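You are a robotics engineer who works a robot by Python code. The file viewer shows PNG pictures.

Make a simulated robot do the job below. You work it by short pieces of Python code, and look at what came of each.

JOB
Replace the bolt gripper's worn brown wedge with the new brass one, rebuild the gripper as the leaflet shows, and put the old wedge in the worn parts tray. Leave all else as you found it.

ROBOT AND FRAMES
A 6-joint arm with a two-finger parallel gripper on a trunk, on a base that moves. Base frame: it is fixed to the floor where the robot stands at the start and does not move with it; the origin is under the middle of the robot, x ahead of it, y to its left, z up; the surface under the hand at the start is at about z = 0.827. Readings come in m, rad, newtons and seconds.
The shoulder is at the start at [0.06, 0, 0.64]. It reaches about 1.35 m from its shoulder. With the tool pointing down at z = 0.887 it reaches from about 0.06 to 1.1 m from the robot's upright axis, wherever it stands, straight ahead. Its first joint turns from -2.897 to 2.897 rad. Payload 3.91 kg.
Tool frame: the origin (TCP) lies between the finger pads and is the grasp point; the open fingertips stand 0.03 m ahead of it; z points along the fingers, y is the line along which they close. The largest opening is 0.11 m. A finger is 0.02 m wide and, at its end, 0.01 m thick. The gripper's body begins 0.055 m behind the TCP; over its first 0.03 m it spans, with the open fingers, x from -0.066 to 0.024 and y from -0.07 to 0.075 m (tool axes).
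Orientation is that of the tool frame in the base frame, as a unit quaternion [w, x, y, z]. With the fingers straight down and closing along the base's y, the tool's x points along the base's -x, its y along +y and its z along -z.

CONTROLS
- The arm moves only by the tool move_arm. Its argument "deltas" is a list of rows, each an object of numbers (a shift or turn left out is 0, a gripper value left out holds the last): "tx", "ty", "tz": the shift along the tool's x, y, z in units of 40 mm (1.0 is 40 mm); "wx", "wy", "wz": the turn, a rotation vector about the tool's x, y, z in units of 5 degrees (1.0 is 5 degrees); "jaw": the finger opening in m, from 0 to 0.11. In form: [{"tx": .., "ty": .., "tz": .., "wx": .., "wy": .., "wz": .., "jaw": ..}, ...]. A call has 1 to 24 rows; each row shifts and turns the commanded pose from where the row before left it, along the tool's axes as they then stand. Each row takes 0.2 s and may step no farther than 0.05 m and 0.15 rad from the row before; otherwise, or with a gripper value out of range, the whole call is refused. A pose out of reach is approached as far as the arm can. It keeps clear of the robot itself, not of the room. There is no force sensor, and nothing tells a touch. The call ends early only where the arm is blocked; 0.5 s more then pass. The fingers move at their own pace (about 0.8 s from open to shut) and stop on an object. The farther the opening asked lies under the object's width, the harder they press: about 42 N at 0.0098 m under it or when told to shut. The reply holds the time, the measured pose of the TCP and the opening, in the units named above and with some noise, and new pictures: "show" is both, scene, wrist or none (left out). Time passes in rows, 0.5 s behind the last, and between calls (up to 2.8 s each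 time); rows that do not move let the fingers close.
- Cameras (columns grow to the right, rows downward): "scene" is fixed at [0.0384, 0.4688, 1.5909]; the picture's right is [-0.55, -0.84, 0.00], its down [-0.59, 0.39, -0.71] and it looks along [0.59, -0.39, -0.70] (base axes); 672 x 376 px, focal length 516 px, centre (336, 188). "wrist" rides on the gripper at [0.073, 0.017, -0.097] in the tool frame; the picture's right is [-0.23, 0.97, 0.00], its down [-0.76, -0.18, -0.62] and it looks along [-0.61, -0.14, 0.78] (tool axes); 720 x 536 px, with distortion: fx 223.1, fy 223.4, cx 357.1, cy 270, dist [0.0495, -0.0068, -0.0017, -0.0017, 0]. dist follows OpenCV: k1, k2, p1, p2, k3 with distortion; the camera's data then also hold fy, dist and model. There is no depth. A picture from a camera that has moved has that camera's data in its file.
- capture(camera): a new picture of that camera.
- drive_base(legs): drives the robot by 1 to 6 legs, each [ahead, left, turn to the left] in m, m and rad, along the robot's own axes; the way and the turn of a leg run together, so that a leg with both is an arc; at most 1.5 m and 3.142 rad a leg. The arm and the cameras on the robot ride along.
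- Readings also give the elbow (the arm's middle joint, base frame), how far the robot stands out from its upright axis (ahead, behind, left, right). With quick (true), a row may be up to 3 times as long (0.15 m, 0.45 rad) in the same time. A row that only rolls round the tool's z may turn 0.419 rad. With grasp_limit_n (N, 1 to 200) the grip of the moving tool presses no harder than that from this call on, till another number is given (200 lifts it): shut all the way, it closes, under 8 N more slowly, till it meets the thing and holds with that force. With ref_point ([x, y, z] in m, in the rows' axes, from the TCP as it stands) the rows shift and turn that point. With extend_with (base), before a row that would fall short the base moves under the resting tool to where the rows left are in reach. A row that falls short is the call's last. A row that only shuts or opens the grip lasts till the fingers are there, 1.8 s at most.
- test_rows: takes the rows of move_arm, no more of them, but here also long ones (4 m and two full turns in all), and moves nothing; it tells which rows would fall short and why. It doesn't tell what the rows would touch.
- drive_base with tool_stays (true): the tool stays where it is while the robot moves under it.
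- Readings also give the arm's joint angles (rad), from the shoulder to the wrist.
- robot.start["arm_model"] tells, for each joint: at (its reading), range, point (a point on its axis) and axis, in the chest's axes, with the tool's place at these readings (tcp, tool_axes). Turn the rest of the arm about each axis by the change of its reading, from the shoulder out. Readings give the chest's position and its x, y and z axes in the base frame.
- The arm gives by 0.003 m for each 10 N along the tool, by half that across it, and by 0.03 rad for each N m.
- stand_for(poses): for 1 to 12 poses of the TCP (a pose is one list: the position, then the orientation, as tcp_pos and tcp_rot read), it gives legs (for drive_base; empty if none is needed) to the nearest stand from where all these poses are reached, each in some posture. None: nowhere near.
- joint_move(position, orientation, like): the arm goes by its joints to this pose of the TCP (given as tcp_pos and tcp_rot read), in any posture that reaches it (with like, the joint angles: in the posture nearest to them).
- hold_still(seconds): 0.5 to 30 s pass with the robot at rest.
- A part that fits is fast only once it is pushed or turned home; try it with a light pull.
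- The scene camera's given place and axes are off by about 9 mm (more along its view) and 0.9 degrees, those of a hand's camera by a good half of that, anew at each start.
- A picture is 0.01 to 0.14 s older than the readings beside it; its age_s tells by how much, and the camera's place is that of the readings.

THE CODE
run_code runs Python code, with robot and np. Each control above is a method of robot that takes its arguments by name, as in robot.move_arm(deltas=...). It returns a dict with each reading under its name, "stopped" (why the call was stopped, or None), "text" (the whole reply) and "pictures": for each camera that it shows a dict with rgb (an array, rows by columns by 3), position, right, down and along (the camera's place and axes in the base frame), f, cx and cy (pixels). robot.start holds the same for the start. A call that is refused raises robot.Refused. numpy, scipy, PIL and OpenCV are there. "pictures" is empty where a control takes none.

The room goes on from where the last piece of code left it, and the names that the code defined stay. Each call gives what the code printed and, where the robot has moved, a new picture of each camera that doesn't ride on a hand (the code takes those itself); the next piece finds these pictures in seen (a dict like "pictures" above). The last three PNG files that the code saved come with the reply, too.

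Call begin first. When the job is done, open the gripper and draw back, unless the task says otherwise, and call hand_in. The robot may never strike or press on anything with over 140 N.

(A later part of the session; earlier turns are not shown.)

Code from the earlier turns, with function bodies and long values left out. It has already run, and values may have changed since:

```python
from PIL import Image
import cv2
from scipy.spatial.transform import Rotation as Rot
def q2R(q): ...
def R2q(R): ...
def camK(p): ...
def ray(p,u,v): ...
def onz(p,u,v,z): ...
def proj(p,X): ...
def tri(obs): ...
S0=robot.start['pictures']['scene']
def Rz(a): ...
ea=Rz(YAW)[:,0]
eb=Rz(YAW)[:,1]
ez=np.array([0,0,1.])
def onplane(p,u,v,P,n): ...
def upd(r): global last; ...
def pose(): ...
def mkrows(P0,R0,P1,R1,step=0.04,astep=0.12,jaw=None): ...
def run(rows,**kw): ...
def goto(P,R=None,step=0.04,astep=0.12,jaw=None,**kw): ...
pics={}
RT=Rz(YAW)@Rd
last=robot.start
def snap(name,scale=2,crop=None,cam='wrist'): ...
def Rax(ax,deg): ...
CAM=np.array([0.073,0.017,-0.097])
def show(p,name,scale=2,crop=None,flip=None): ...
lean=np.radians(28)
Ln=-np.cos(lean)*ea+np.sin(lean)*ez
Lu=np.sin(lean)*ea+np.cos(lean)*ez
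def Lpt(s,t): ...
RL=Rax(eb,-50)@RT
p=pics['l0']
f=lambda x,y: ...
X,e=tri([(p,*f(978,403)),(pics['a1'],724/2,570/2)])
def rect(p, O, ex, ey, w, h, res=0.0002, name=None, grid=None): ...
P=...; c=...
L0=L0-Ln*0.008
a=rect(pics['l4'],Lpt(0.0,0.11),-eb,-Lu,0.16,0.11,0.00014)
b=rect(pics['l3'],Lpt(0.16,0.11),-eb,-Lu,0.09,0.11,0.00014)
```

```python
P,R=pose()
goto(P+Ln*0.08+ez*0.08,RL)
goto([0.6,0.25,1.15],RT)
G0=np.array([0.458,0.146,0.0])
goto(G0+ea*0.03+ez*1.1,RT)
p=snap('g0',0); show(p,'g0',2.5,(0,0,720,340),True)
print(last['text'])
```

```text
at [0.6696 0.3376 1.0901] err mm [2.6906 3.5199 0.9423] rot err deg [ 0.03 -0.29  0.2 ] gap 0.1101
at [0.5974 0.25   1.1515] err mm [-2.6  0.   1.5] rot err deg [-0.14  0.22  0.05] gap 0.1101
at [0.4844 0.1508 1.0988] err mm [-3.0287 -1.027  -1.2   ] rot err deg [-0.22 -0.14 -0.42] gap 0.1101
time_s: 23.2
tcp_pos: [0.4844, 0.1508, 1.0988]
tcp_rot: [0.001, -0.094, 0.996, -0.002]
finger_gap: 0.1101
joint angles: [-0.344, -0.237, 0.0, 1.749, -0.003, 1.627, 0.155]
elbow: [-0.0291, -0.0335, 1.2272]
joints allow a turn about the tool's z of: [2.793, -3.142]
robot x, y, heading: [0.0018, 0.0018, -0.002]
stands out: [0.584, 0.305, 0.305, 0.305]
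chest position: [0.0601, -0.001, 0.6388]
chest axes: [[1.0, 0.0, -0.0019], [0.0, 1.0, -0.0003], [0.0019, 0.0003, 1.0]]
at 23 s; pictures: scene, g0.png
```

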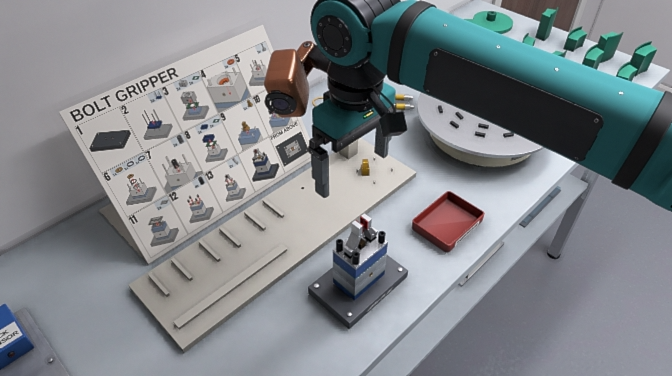

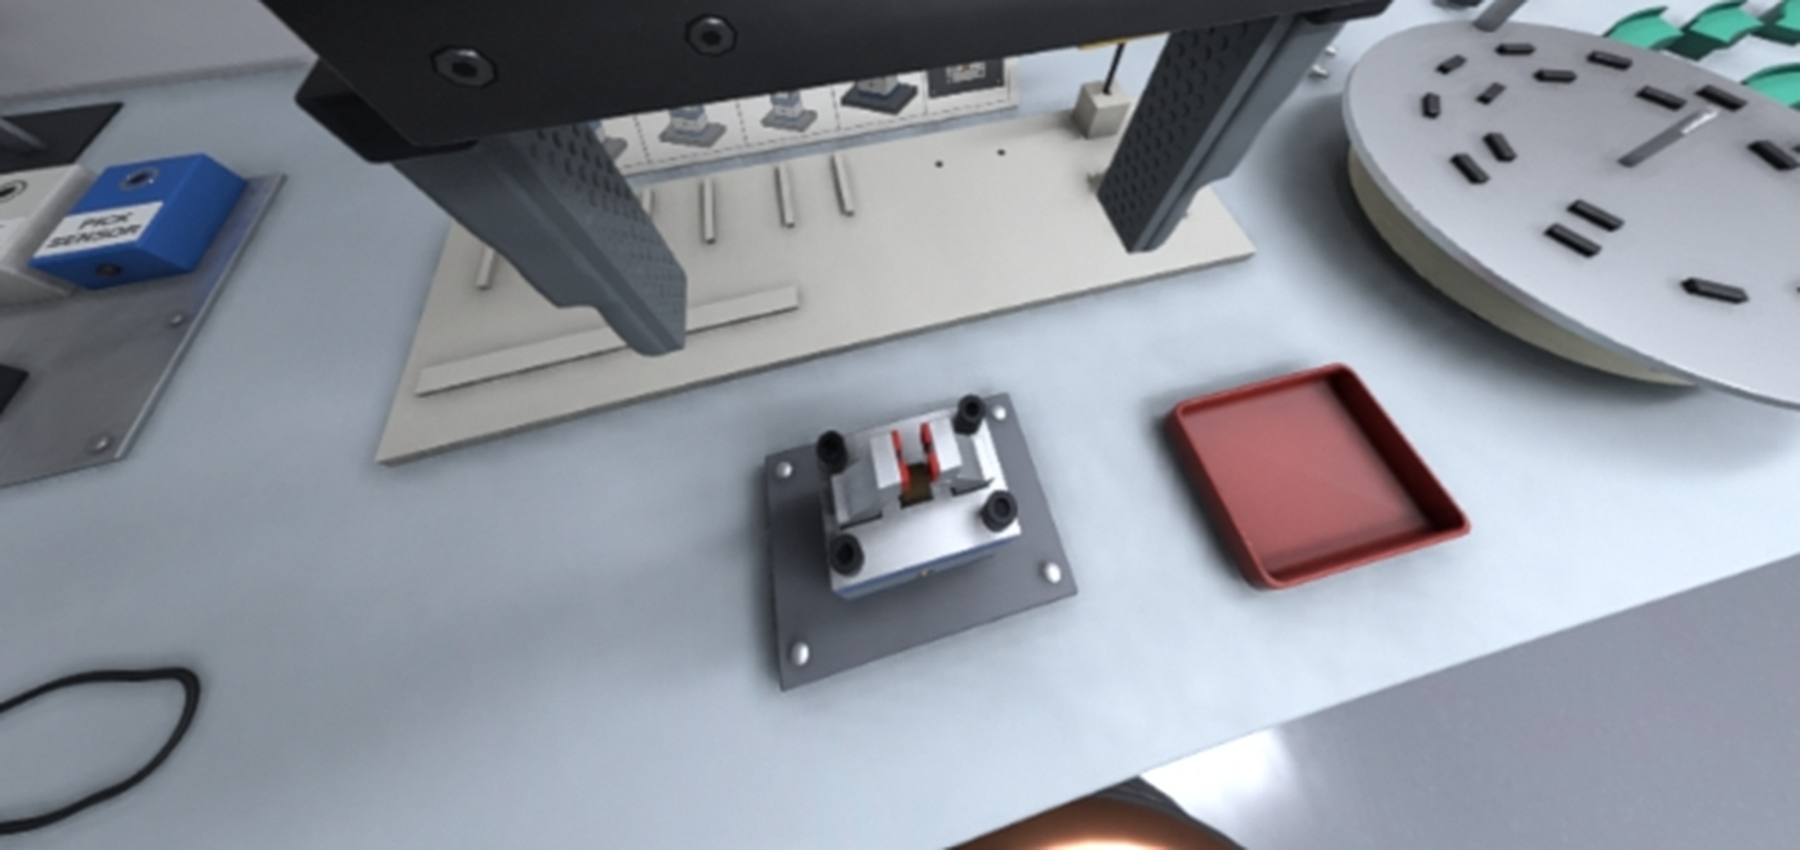

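```python
def rel(rows,**kw):
    P0,R0=pose(); r=run(rows,**kw); P1,R1=pose()
    print('d tool mm',(R0.T@(P1-P0)*1000).round(2),'rot',np.degrees(Rot.from_matrix(R0.T@R1).as_rotvec()).round(2),'chest',r['chest position'],r['robot x, y, heading'],'t',r['time_s'])
rel([{}]*2) if False else None
rel([{'tx':0}]*2)
rel([{'tx':0}]*2)
for k in ['tx','ty','tz']:
    for v in [0.025,0.025,0.025,-0.025,-0.025,-0.025,0.25,-0.25]:
        print(k,v*40,end=' '); rel([{k:v}])
```

```text
d tool mm [ 0.18  0.13 -0.3 ] rot [0. 0. 0.] chest [0.06, -0.001, 0.6388] [0.0018, 0.0018, -0.002] t 23.7
d tool mm [0. 0. 0.] rot [0. 0. 0.] chest [0.06, -0.001, 0.6388] [0.0018, 0.0018, -0.002] t 24.2
tx 1.0 d tool mm [0. 0. 0.] rot [0. 0. 0.] chest [0.06, -0.001, 0.6388] [0.0018, 0.0018, -0.002] t 24.5
tx 1.0 d tool mm [-0.  -0.5  1.2] rot [0. 0. 0.] chest [0.06, -0.001, 0.6388] [0.0018, 0.0018, -0.002] t 25.2
tx 1.0 d tool mm [ 1.24  0.43 -2.  ] rot [0. 0. 0.] chest [0.06, -0.001, 0.6388] [0.0018, 0.0018, -0.002] t 25.7
tx -1.0 d tool mm [-1.7   0.39  1.4 ] rot [0. 0. 0.] chest [0.0601, -0.001, 0.6388] [0.0018, 0.0018, -0.002] t 26.2
tx -1.0 d tool mm [-0.83  1.67 -0.11] rot [0. 0. 0.] chest [0.0601, -0.001, 0.6388] [0.0018, 0.0018, -0.002] t 26.9
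tx -1.0 d tool mm [-3.73 -0.2  -0.29] rot [0. 0. 0.] chest [0.0601, -0.001, 0.6388] [0.0018, 0.0018, -0.002] t 27.5
tx 10.0 d tool mm [12.79 -2.45  0.59] rot [0. 0. 0.] chest [0.0598, -0.0011, 0.6388] [0.0018, 0.0018, -0.002] t 28.1
tx -10.0 d tool mm [-11.83  -0.42  -0.48] rot [-0.01  0.11 -0.  ] chest [0.0603, -0.0009, 0.6387] [0.0018, 0.0018, -0.002] t 28.7
ty 1.0 d tool mm [2.73 0.63 1.7 ] rot [ 0.01 -0.11  0.  ] chest [0.0601, -0.001, 0.6388] [0.0018, 0.0018, -0.002] t 29.3
ty 1.0 d tool mm [-1.17  2.93  0.09] rot [0. 0. 0.] chest [0.06, -0.001, 0.6388] [0.0018, 0.0018, -0.002] t 29.7
ty 1.0 d tool mm [ 1.51  0.08 -2.1 ] rot [0. 0. 0.] chest [0.06, -0.001, 0.6388] [0.0018, 0.0018, -0.002] t 30.3
ty -1.0 d tool mm [-2.35  0.06 -0.1 ] rot [0. 0. 0.] chest [0.0601, -0.001, 0.6388] [0.0018, 0.0018, -0.002] t 30.9
ty -1.0 d tool mm [ 0.02 -0.1  -0.1 ] rot [0. 0. 0.] chest [0.06, -0.001, 0.6388] [0.0018, 0.0018, -0.002] t 31.2
ty -1.0 d tool mm [ 0.48 -3.06  1.21] rot [0. 0. 0.] chest [0.06, -0.001, 0.6388] [0.0018, 0.0018, -0.002] t 31.7
ty 10.0 d tool mm [-1.82  9.02  0.17] rot [ 0.11  0.01 -0.  ] chest [0.0601, -0.0009, 0.6388] [0.0018, 0.0018, -0.002] t 32.3
ty -10.0 d tool mm [ 1.79 -7.81 -1.25] rot [-0.23 -0.02  0.11] chest [0.06, -0.001, 0.6388] [0.0018, 0.0018, -0.002] t 32.9
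tz 1.0 d tool mm [ 0.15 -1.29  1.5 ] rot [ 0.11  0.01 -0.11] chest [0.0601, -0.001, 0.6388] [0.0018, 0.0018, -0.002] t 33.4
tz 1.0 d tool mm [-1.28 -0.75  0.21] rot [0. 0. 0.] chest [0.0601, -0.001, 0.6388] [0.0018, 0.0018, -0.002] t 33.9
tz 1.0 d tool mm [ 1.05  0.91 -1.01] rot [0. 0. 0.] chest [0.06, -0.001, 0.6388] [0.0018, 0.0018, -0.002] t 34.4
tz -1.0 d tool mm [0. 0. 0.] rot [0. 0. 0.] chest [0.0601, -0.001, 0.6388] [0.0018, 0.0018, -0.002] t 34.6
tz -1.0 d tool mm [ 0.31 -0.55 -0.2 ] rot [0. 0. 0.] chest [0.0601, -0.001, 0.6388] [0.0018, 0.0018, -0.002] t 35.3
tz -1.0 d tool mm [-0.08 -0.12  0.  ] rot [0. 0. 0.] chest [0.0601, -0.001, 0.6388] [0.0018, 0.0018, -0.002] t 35.5
tz 10.0 d tool mm [-1.36  0.28  7.5 ] rot [0. 0. 0.] chest [0.0601, -0.001, 0.6388] [0.0018, 0.0018, -0.002] t 36.2
tz -10.0 d tool mm [-0.34  0.61 -8.7 ] rot [0. 0. 0.] chest [0.0601, -0.001, 0.6388] [0.0018, 0.0018, -0.002] t 36.9
at 37 s; pictures: scene
```

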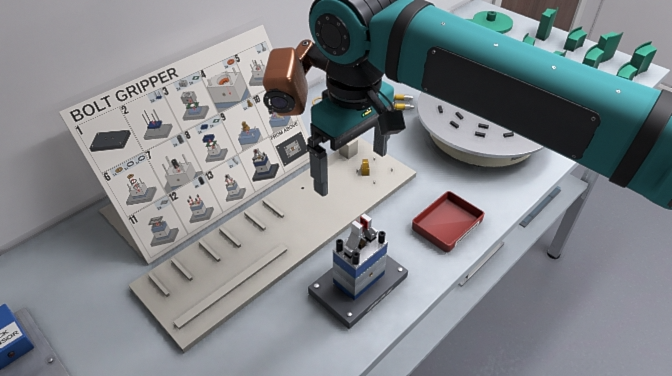

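```python
def gray(p): return cv2.cvtColor(p['rgb'],cv2.COLOR_RGB2GRAY).astype(np.float32)
def shift(p0,p1,box):
    x0,y0,x1,y1=box
    a=gray(p0)[y0:y1,x0:x1];b=gray(p1)[y0:y1,x0:x1]
    W=np.eye(2,3,dtype=np.float32)
    cc,W=cv2.findTransformECC(a,b,W,cv2.MOTION_TRANSLATION,(3,200,1e-7),None,3)
    return W[:,2]
p0=snap('t0',0); box=(280,55,420,190)
P0,R0=pose(); X=onz(p0,350,130,0.92)
cum=np.zeros(3)
for k,i in [('tx',0),('ty',1)]:
    for v in [1,1,1,-1,-1,-1,0.5,0.5,-1]:
        r=run([{k:v/40},{'tx':0},{'tx':0}]); cum[i]+=v
        p=snap('t1',0); s=shift(p0,p,box)
        est=-(onz(p0,350+s[0],130+s[1],0.92)-X)
        print(k,cum,'read',(R0.T@(pose()[0]-P0)*1000).round(2),'img',(R0.T@est*1000).round(2)[:2],'cam',(R0.T@(p['position']-p0['position'])*1000).round(2),r['joint angles'],r['time_s'])
```

```text
tx [1. 0. 0.] read [ 1.9  -1.98  0.21] img [ 2.09 -1.24] cam [ 2.73 -1.52 -0.4 ] [-0.34, -0.236, 0.0, 1.745, -0.003, 1.628, 0.152] 37.6
tx [2. 0. 0.] read [ 2.52 -0.95 -0.5 ] img [ 3.1  -0.48] cam [ 4.08 -0.04  0.29] [-0.342, -0.237, 0.0, 1.747, -0.003, 1.628, 0.154] 38.3
tx [3. 0. 0.] read [4.91 0.43 0.39] img [ 4.9  -0.45] cam [ 5.8  -1.03  0.69] [-0.344, -0.239, 0.0, 1.751, -0.003, 1.628, 0.155] 39.0
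tx [2. 0. 0.] read [ 2.66 -1.12  0.7 ] img [ 3.07 -0.99] cam [ 3.37 -0.58  0.1 ] [-0.34, -0.237, 0.0, 1.747, -0.003, 1.628, 0.154] 39.8
tx [1. 0. 0.] read [ 2.85 -1.08  0.8 ] img [ 3.2  -0.93] cam [ 3.47 -0.56  0.3 ] [-0.342, -0.237, 0.0, 1.749, -0.003, 1.628, 0.154] 40.5
tx [0. 0. 0.] read [ 1.74 -1.09  0.9 ] img [ 2.07 -0.86] cam [2.34 0.04 1.  ] [-0.342, -0.236, 0.0, 1.747, -0.003, 1.628, 0.154] 41.2
tx [0.5 0.  0. ] read [ 2.01 -0.94  0.9 ] img [ 2.37 -0.73] cam [2.63 0.1  1.1 ] [-0.342, -0.236, 0.0, 1.747, -0.003, 1.628, 0.154] 41.9
tx [1. 0. 0.] read [1.57 0.3  0.3 ] img [2.28 0.21] cam [2.58 1.41 0.89] [-0.344, -0.236, 0.0, 1.747, -0.005, 1.627, 0.155] 42.9
tx [0. 0. 0.] read [2.   0.18 0.3 ] img [2.71 0.19] cam [2.9  1.37 0.89] [-0.344, -0.236, 0.0, 1.747, -0.003, 1.627, 0.155] 43.6
ty [0. 1. 0.] read [0.41 1.11 3.39] img [2.44 1.17] cam [2.19 1.34 2.19] [-0.346, -0.236, 0.0, 1.749, -0.005, 1.625, 0.157] 44.3
ty [0. 2. 0.] read [1.42 2.71 0.19] img [1.86 1.95] cam [2.71 1.84 1.59] [-0.347, -0.234, 0.0, 1.747, -0.005, 1.627, 0.159] 45.0
ty [0. 3. 0.] read [2.28 2.47 0.29] img [2.24 3.63] cam [2.02 4.36 1.78] [-0.351, -0.236, 0.0, 1.747, -0.005, 1.627, 0.162] 45.7
ty [0. 2. 0.] read [2.07 1.42 1.39] img [2.54 2.21] cam [3.66 2.74 1.18] [-0.347, -0.236, 0.0, 1.747, -0.003, 1.627, 0.159] 46.4
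ty [0. 1. 0.] read [1.69 0.73 0.69] img [2.08 1.57] cam [3.26 2.15 1.29] [-0.346, -0.236, 0.0, 1.747, -0.003, 1.627, 0.159] 47.1
ty [0. 0. 0.] read [2.57 0.39 0.69] img [2.38 0.15] cam [3.99 0.46 1.69] [-0.344, -0.236, 0.0, 1.749, -0.003, 1.627, 0.155] 47.8
ty [0.  0.5 0. ] read [2.38 0.86 0.99] img [1.98 1.05] cam [2.85 0.55 1.79] [-0.346, -0.236, 0.0, 1.747, -0.005, 1.627, 0.157] 48.5
ty [0. 1. 0.] read [1.01 1.11 1.49] img [0.81 1.21] cam [1.06 1.94 1.59] [-0.346, -0.234, 0.0, 1.747, -0.003, 1.627, 0.157] 49.3
ty [0. 0. 0.] read [ 1.58 -0.81  2.2 ] img [ 1.73 -0.13] cam [ 1.14 -0.08  1.9 ] [-0.342, -0.236, 0.0, 1.747, -0.003, 1.627, 0.154] 50.0
at 50 s; pictures: scene
```

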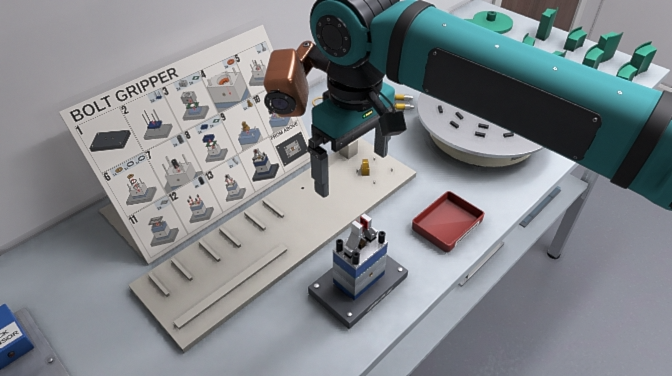

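```python
p=pics['g0']
print('fingertop',tri([(p,*f(887,462)),(S0,1072/3,673/3)]))
print('nut LF',tri([(p,*f(846,555)),(S0,1067/3,762/3)]))
print('nut RF',tri([(p,*f(999,510)),(S0,1146/3,698/3)]))
print('nut LB',tri([(p,*f(831,446)),(S0,1017/3,722/3)]))
print('bolt LF',tri([(p,*f(800,654)),(S0,1048/3,942/3)]))
print('bolt RF',tri([(p,*f(1052,573)),(S0,1200/3,807/3)]))
print('bolt LB',tri([(p,*f(784,470)),(S0,950/3,857/3)]))
```

```text
fingertop (array([0.4515, 0.1586, 1.0025]), [0.63, 0.63])
nut LF (array([0.4322, 0.1739, 0.9619]), [0.46, 0.46])
nut RF (array([0.4413, 0.1191, 0.9681]), [1.02, 1.02])
nut LB (array([0.4666, 0.181 , 0.9631]), [1.18, 1.18])
bolt LF (array([0.406 , 0.2023, 0.8525]), [0.5, 0.5])
bolt RF (array([0.4301, 0.0799, 0.8559]), [1.39, 1.39])
bolt LB (array([0.481 , 0.2177, 0.8535]), [0.19, 0.19])
at 50 s; pictures: none, as the robot has not moved
```

```python
GC=np.array([0.454,0.150,0.0])
def RY(deg): return Rz(np.radians(deg))@RT
calib=[]
def settle(n=2): return run([{'tx':0}]*n)
k=0
for yaw,da,z in [(0,0.0,1.06),(-45,0.01,1.06),(-90,0,1.06),(-135,0.01,1.06),(-90,0.04,1.08),(0,0.05,1.06),(45,0.01,1.06),(90,0,1.06),(135,0.01,1.06),(90,-0.04,1.06)]:
    R=RY(yaw)
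    P=GC+ez*z-R[:,0]*da
    goto(P,R,astep=0.14); settle()
    snap(f'c{k}',0); calib.append(f'c{k}'); k+=1
def sheet(names,name,box=(230,20,490,260),scale=2,cols=3):
    ims=[np.array(Image.fromarray(pics[n]['rgb']).crop(box).rotate(180).resize((int((box[2]-box[0])*scale),int((box[3]-box[1])*scale)),Image.LANCZOS)) for n in names]
    while len(ims)%cols: ims.append(ims[0]*0)
    Image.fromarray(np.vstack([np.hstack(ims[i:i+cols]) for i in range(0,len(ims),cols)])).save(name+'.png')
sheet(calib[:6],'sh1',scale=2.4); sheet(calib[6:],'sh2',scale=2.4,cols=2)
```

```text
at [0.4505 0.154  1.0617] err mm [-3.5  4.   1.7] rot err deg [0.22 0.14 0.16] gap 0.1101
at [0.4645 0.143  1.0616] err mm [ 2.1902 -1.437   1.6   ] rot err deg [0.36 0.01 0.08] gap 0.1101
at [0.455  0.1502 1.059 ] err mm [ 1.   0.2 -1. ] rot err deg [-0.07 -0.09 -0.24] gap 0.1101
at [0.4487 0.1415 1.0591] err mm [ 0.263  -0.1902 -0.9   ] rot err deg [-0.1  -0.05 -0.25] gap 0.1101
at [0.4633 0.1107 1.0805] err mm [ 1.5306 -0.0618  0.5   ] rot err deg [-0.02  0.16 -0.  ] gap 0.1101
at [0.5014 0.1573 1.0588] err mm [-1.6478 -2.4117 -1.2   ] rot err deg [0.   0.   0.16] gap 0.1101
at [0.459  0.1591 1.061 ] err mm [-0.563   0.7902  1.    ] rot err deg [-0.25 -0.26  0.11] gap 0.1101
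at [0.4555 0.1489 1.0588] err mm [ 1.5 -1.1 -1.2] rot err deg [0.07 0.09 0.16] gap 0.1101
at [0.4444 0.1559 1.0614] err mm [-1.2902  0.337   1.4   ] rot err deg [-0.01  0.36  0.19] gap 0.1101
at [0.4647 0.1123 1.0582] err mm [ 2.9306  1.5382 -1.8   ] rot err deg [-0.32 -0.03 -0.  ] gap 0.1101
at 73 s; pictures: scene, sh1.png, sh2.png
```

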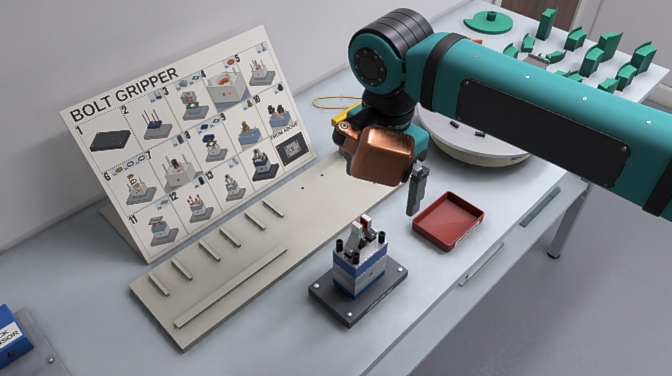

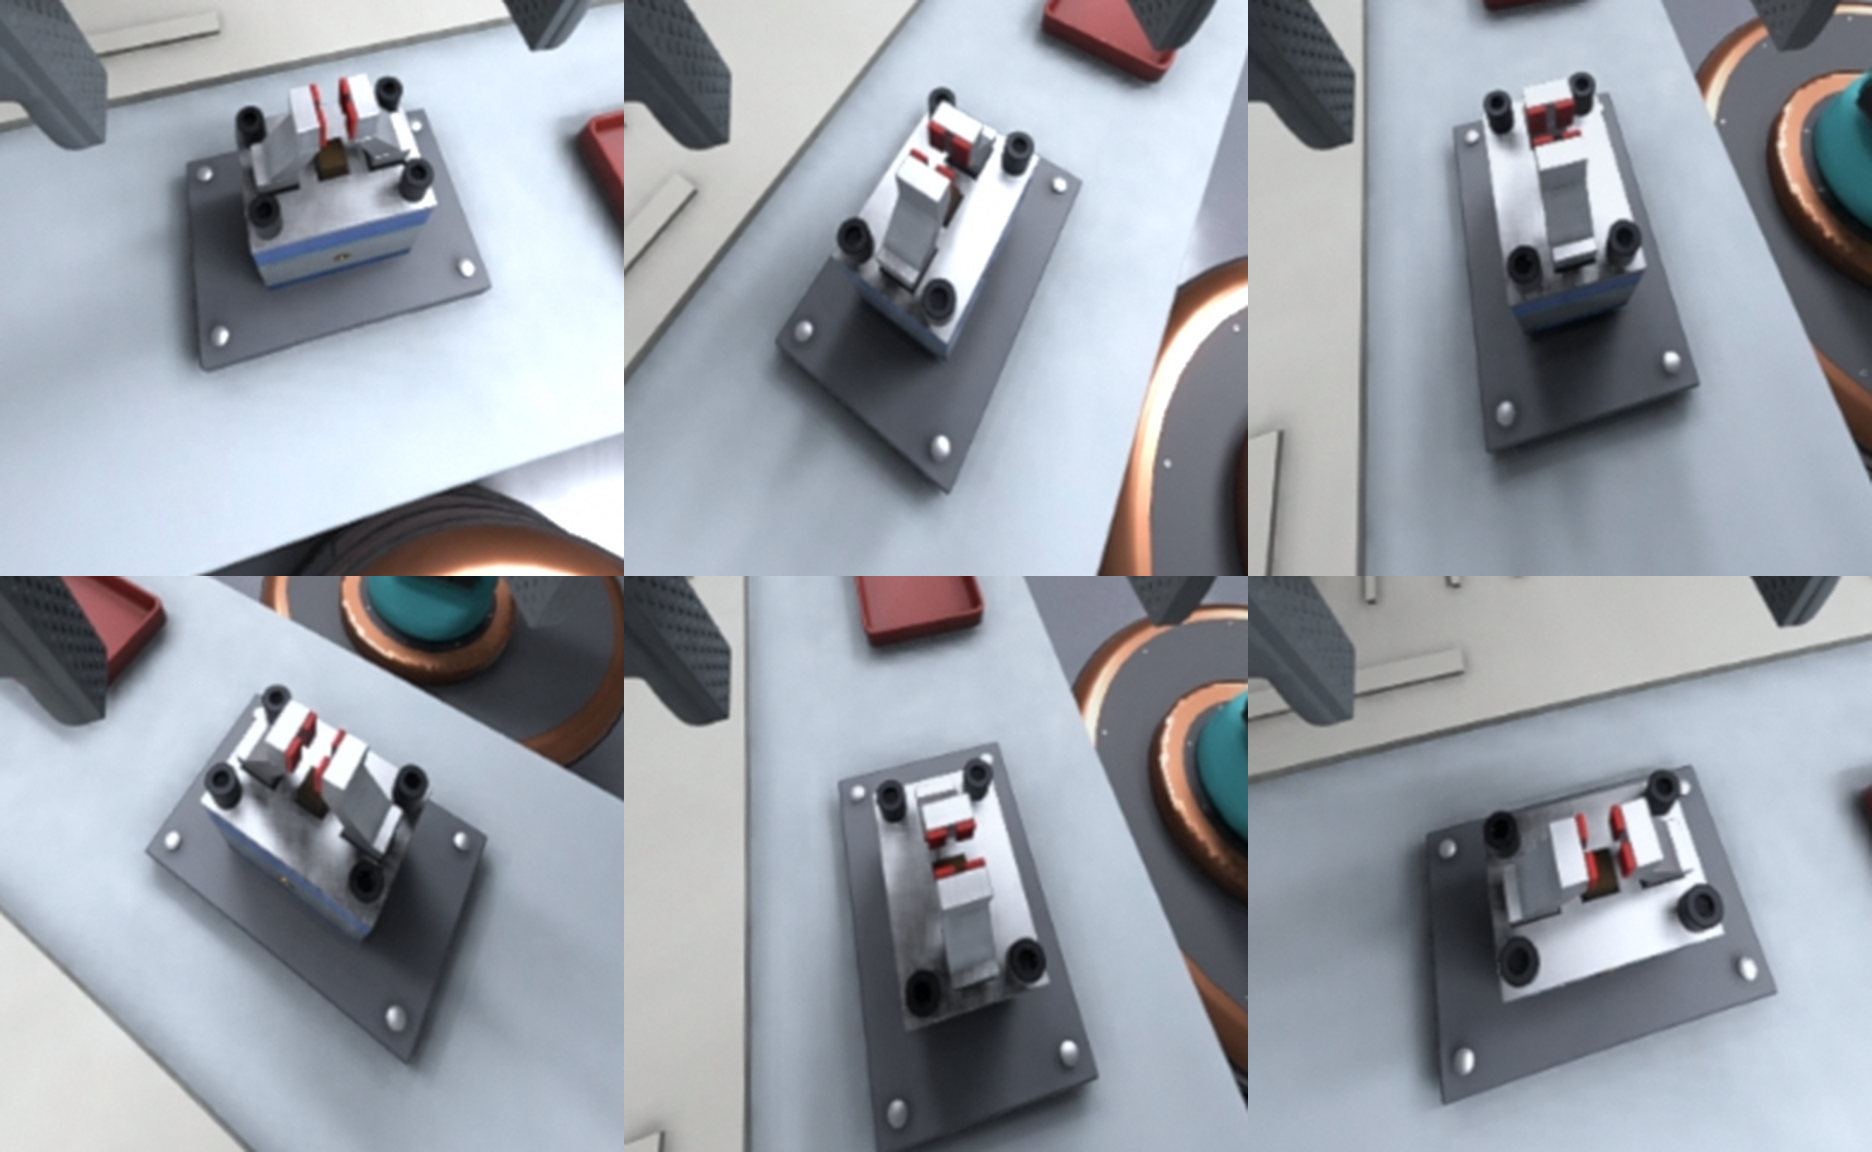

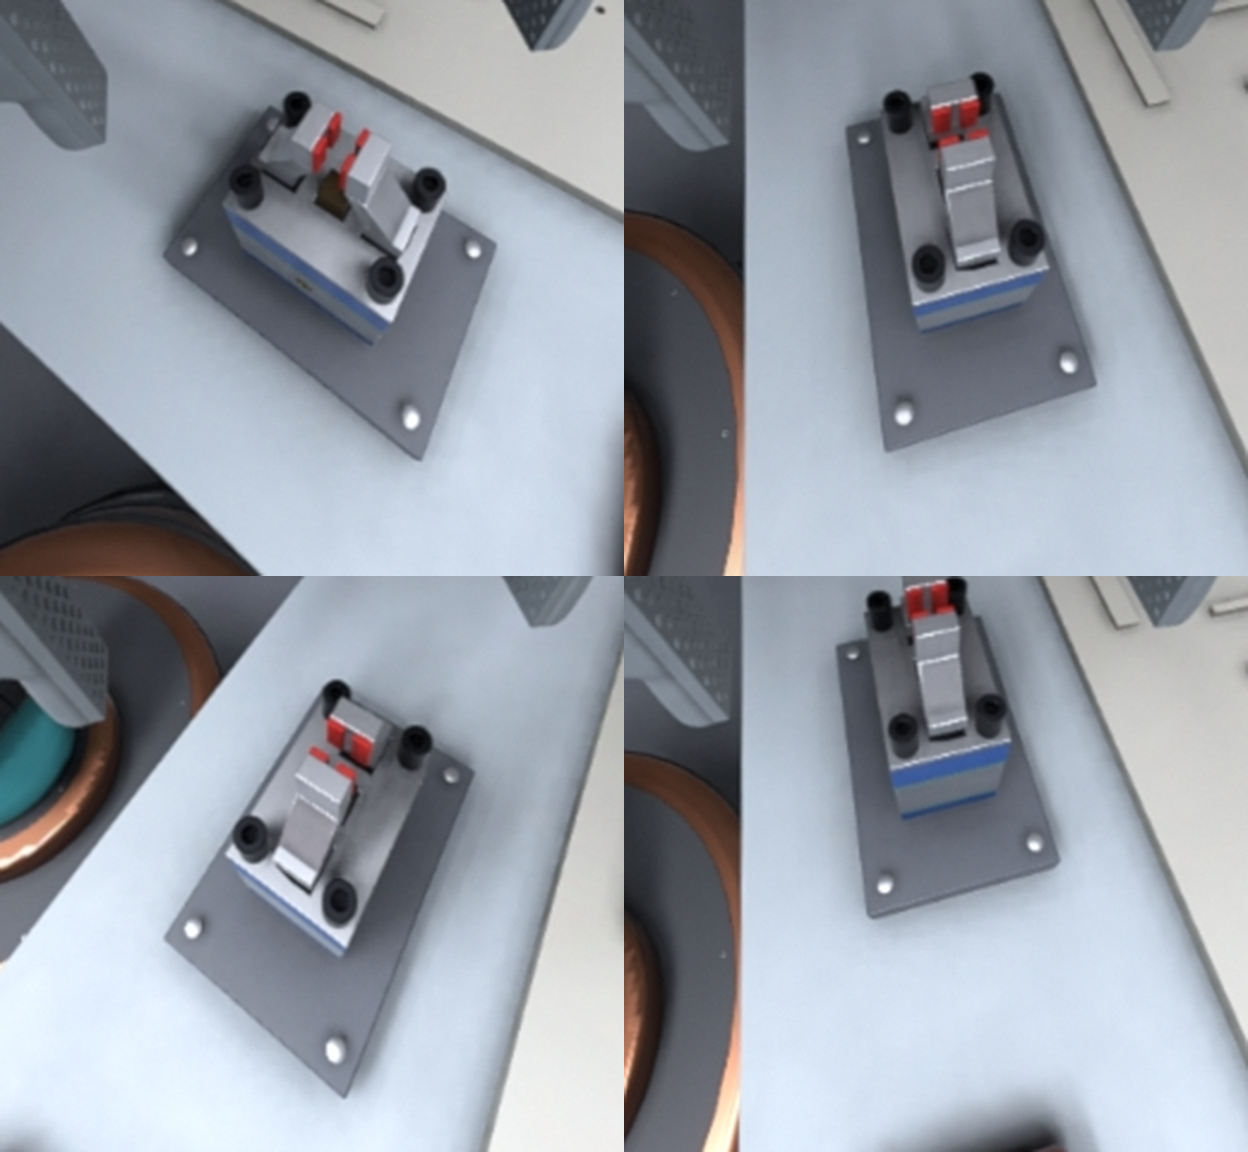

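```python
def RYP(yaw,pitch): return RY(yaw)@Rax([0,1,0],-pitch)
print(RYP(0,45)[:,2])
T=GC+ez*0.955
for yaw,pitch in [(90,35),(40,35),(0,45),(-45,35),(-90,35)]:
    R=RYP(yaw,pitch); P=T-R@np.array([0.03,0,0.105])
    P0,R0=pose()
    t=robot.test_rows(deltas=mkrows(P0,R0,P,R,1,1.5)); print(P,t['text'][:200])
```

```text
[ 0.6936  0.1373 -0.7071]
[0.4609 0.115  1.0582] every row is in reach
[0.4317 0.1222 1.0582] every row is in reach
[0.402  0.1397 1.0505] every row is in reach
[0.4244 0.1698 1.0582] every row is in reach
[0.4471 0.185  1.0582] would fall short: row 2, 3 (row 2: the arm would meet the robot's body; short by 0.017 m and 0.733 rad; another posture of the arm reaches the last pose; with extend_with the robot looks for a place f
at 73 s; pictures: scene
```

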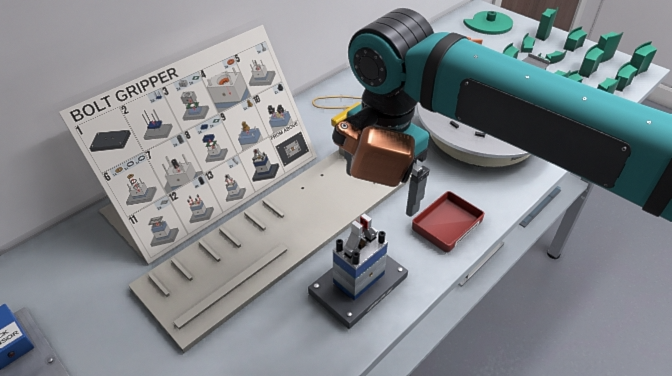

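```python
for yaw,pitch in [(90,35),(40,35),(0,45),(-45,35),(-85,30)]:
    R=RYP(yaw,pitch); P=T-R@np.array([0.03,0,0.105])
    P0,R0=pose()
    t=robot.test_rows(deltas=mkrows(P0,R0,P,R,1,1.5))
    if 'every row' not in t['text']: print(t['text']); continue
    goto(P,R,astep=0.13); settle()
    snap(f'c{k}',0); calib.append(f'c{k}'); k+=1
sheet(calib[10:],'sh1',box=(250,30,470,260),scale=3)
```

```text
at [0.4613 0.1141 1.0608] err mm [ 0.3754 -0.928   2.5817] rot err deg [ 0.26 -0.35  0.25] gap 0.1101
at [0.4305 0.123  1.0584] err mm [-1.161   0.7842  0.1817] rot err deg [ 0.12  0.36 -0.05] gap 0.1101
at [0.4002 0.1392 1.0472] err mm [-1.777  -0.4992 -3.2594] rot err deg [ 0.2  -0.12  0.06] gap 0.1101
at [0.4274 0.1712 1.0591] err mm [3.0254 1.3675 0.8817] rot err deg [-0.16 -0.   -0.14] gap 0.1101
at [0.4456 0.1748 1.0614] err mm [-1.0014 -0.6663  0.4673] rot err deg [-0.15  0.09 -0.07] gap 0.1101
at 86 s; pictures: scene, sh1.png
```

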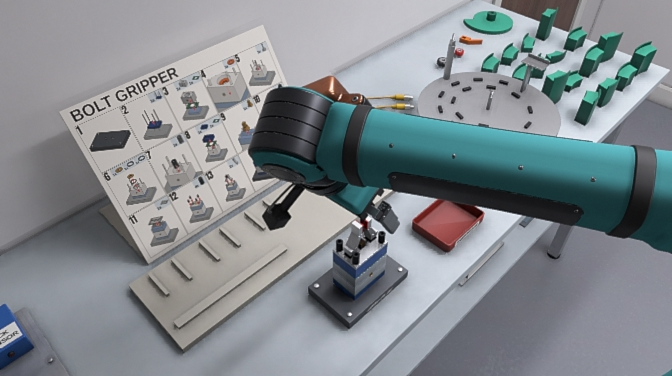

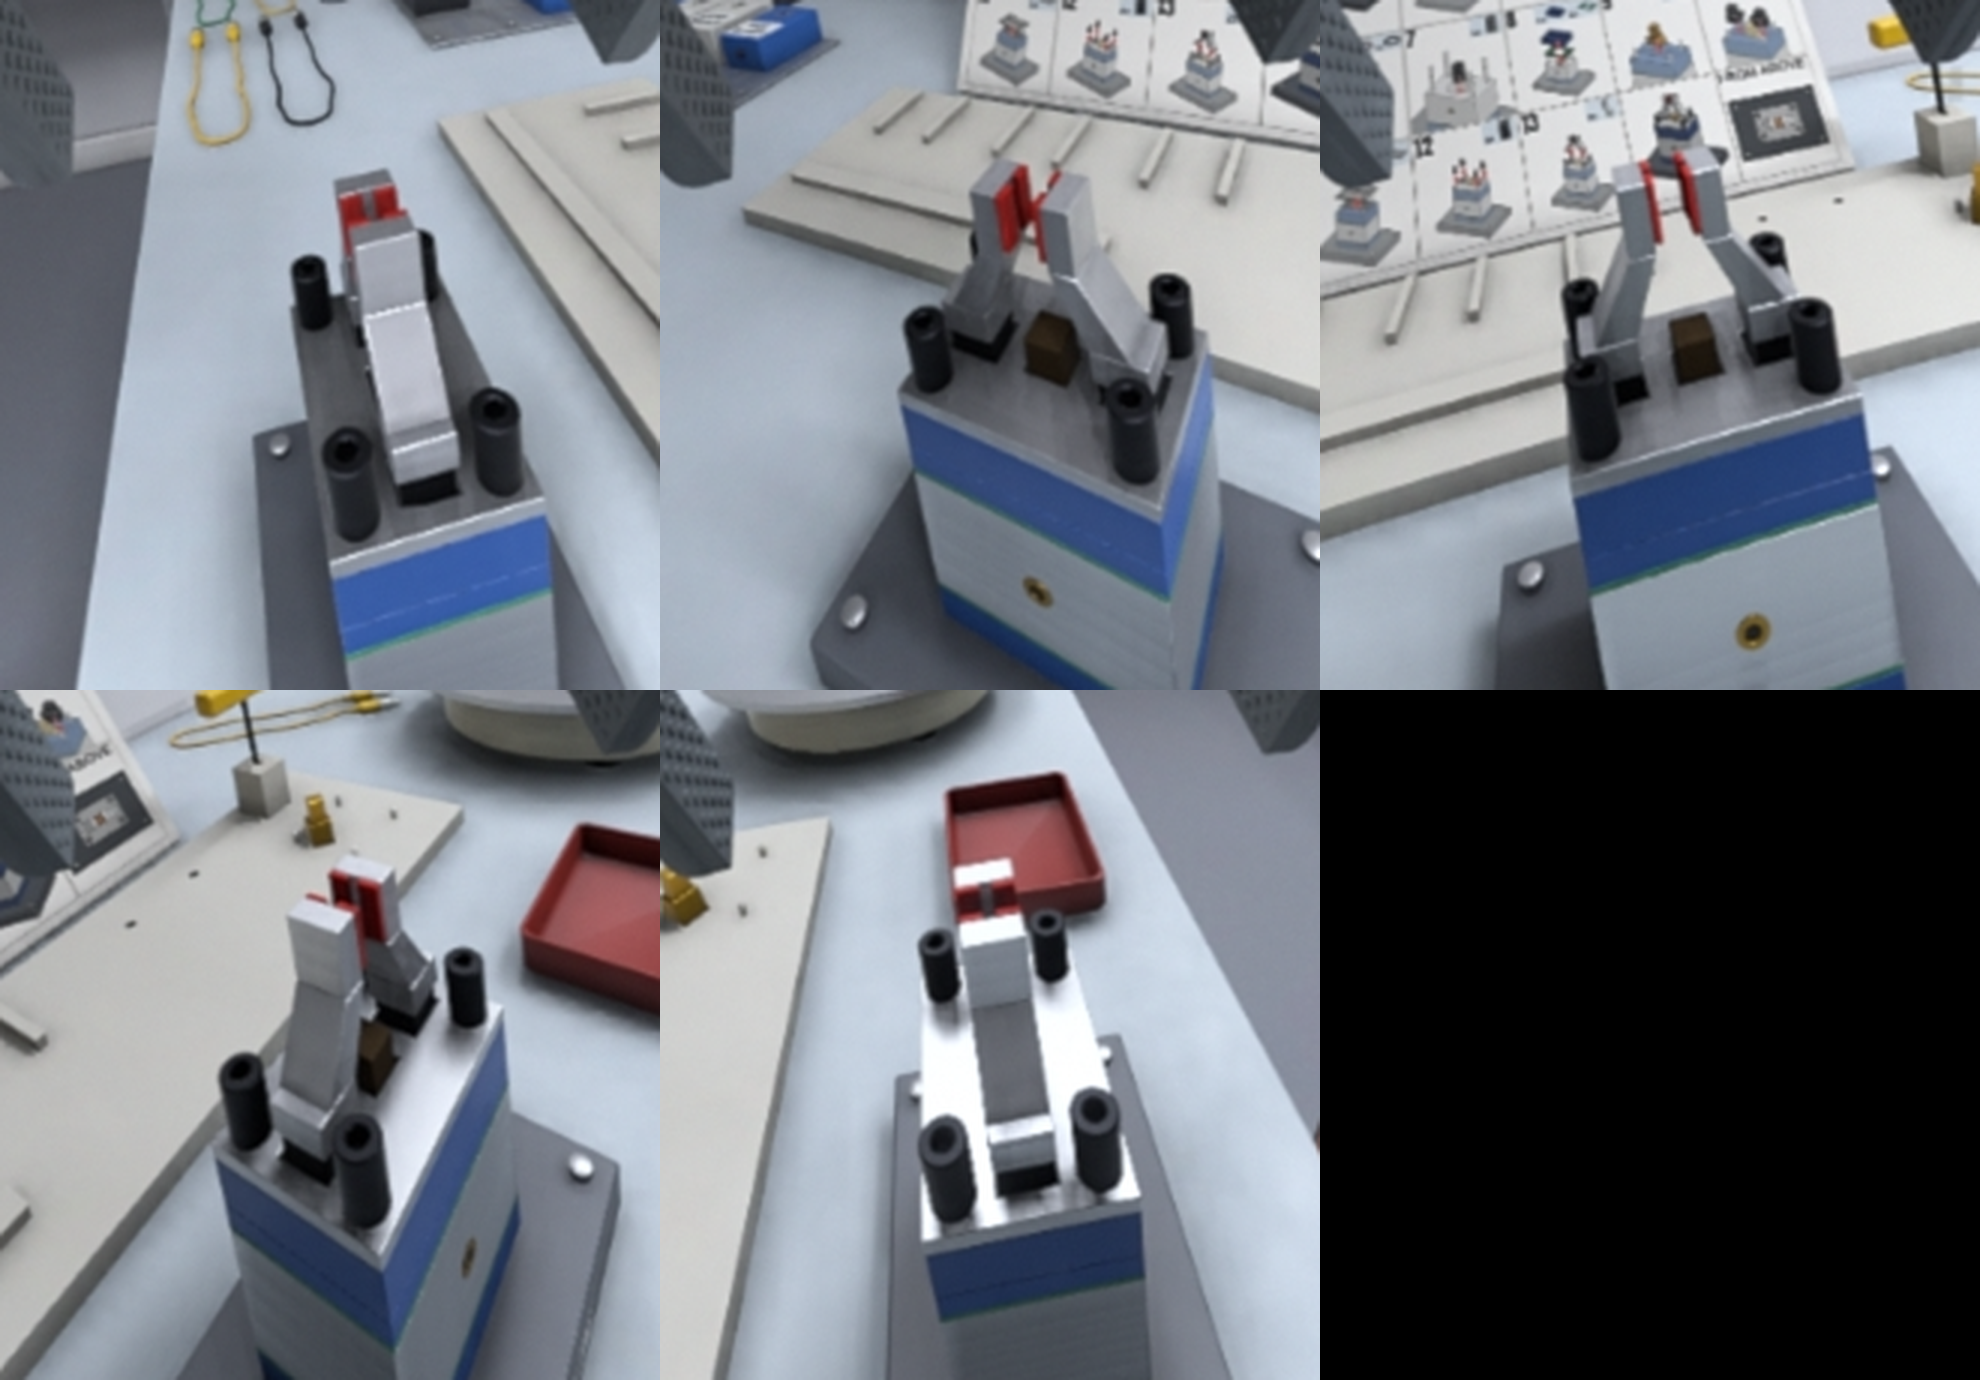

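```python
goto([0.47,0.17,1.10],RY(-60)); 
matv=[]
for i,(yaw,pitch,P) in enumerate([(-60,0,[0.69,-0.04,1.02]),(0,0,[0.70,-0.03,1.02]),(0,35,[0.66,-0.04,0.99]),(60,0,[0.69,-0.03,1.02]),(60,0,[0.68,0.09,0.98]),(0,0,[0.69,0.09,0.97]),(0,0,[0.66,0.25,0.97]),(-50,0,[0.62,0.25,0.97])]):
    goto(P,RYP(yaw,pitch),astep=0.13); settle()
    snap(f'm{i}',0); matv.append(f'm{i}')
sheet(matv[:4],'sh1',box=(200,20,520,300),scale=3,cols=2)
sheet(matv[4:],'sh2',box=(130,20,590,300),scale=2,cols=2)
```

```text
at [0.4702 0.1721 1.1007] err mm [0.2 2.1 0.7] rot err deg [0.15 0.06 0.28] gap 0.1101
at [ 0.6891 -0.0404  1.0191] err mm [-0.9 -0.4 -0.9] rot err deg [ 0.31 -0.14 -0.38] gap 0.1101
at [ 0.7    -0.0331  1.0209] err mm [ 0.  -3.1  0.9] rot err deg [-0.23 -0.02  0.28] gap 0.1101
at [ 0.6575 -0.0407  0.9933] err mm [-2.5 -0.7  3.3] rot err deg [-0.08  0.13  0.1 ] gap 0.1101
at [ 0.6917 -0.0304  1.0183] err mm [ 1.7 -0.4 -1.7] rot err deg [-0.24 -0.45  0.09] gap 0.1101
at [0.6788 0.0914 0.9787] err mm [-1.2  1.4 -1.3] rot err deg [-0.23  0.12 -0.16] gap 0.1101
at [0.6917 0.0896 0.9698] err mm [ 1.7 -0.4 -0.2] rot err deg [0.21 0.25 0.05] gap 0.1101
at [0.6608 0.2509 0.9712] err mm [0.8 0.9 1.2] rot err deg [ 0.23  0.02 -0.29] gap 0.1101
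at [0.6211 0.2501 0.9699] err mm [ 1.1  0.1 -0.1] rot err deg [-0.04 -0.11  0.16] gap 0.1101
at 109 s; pictures: scene, sh1.png, sh2.png
```

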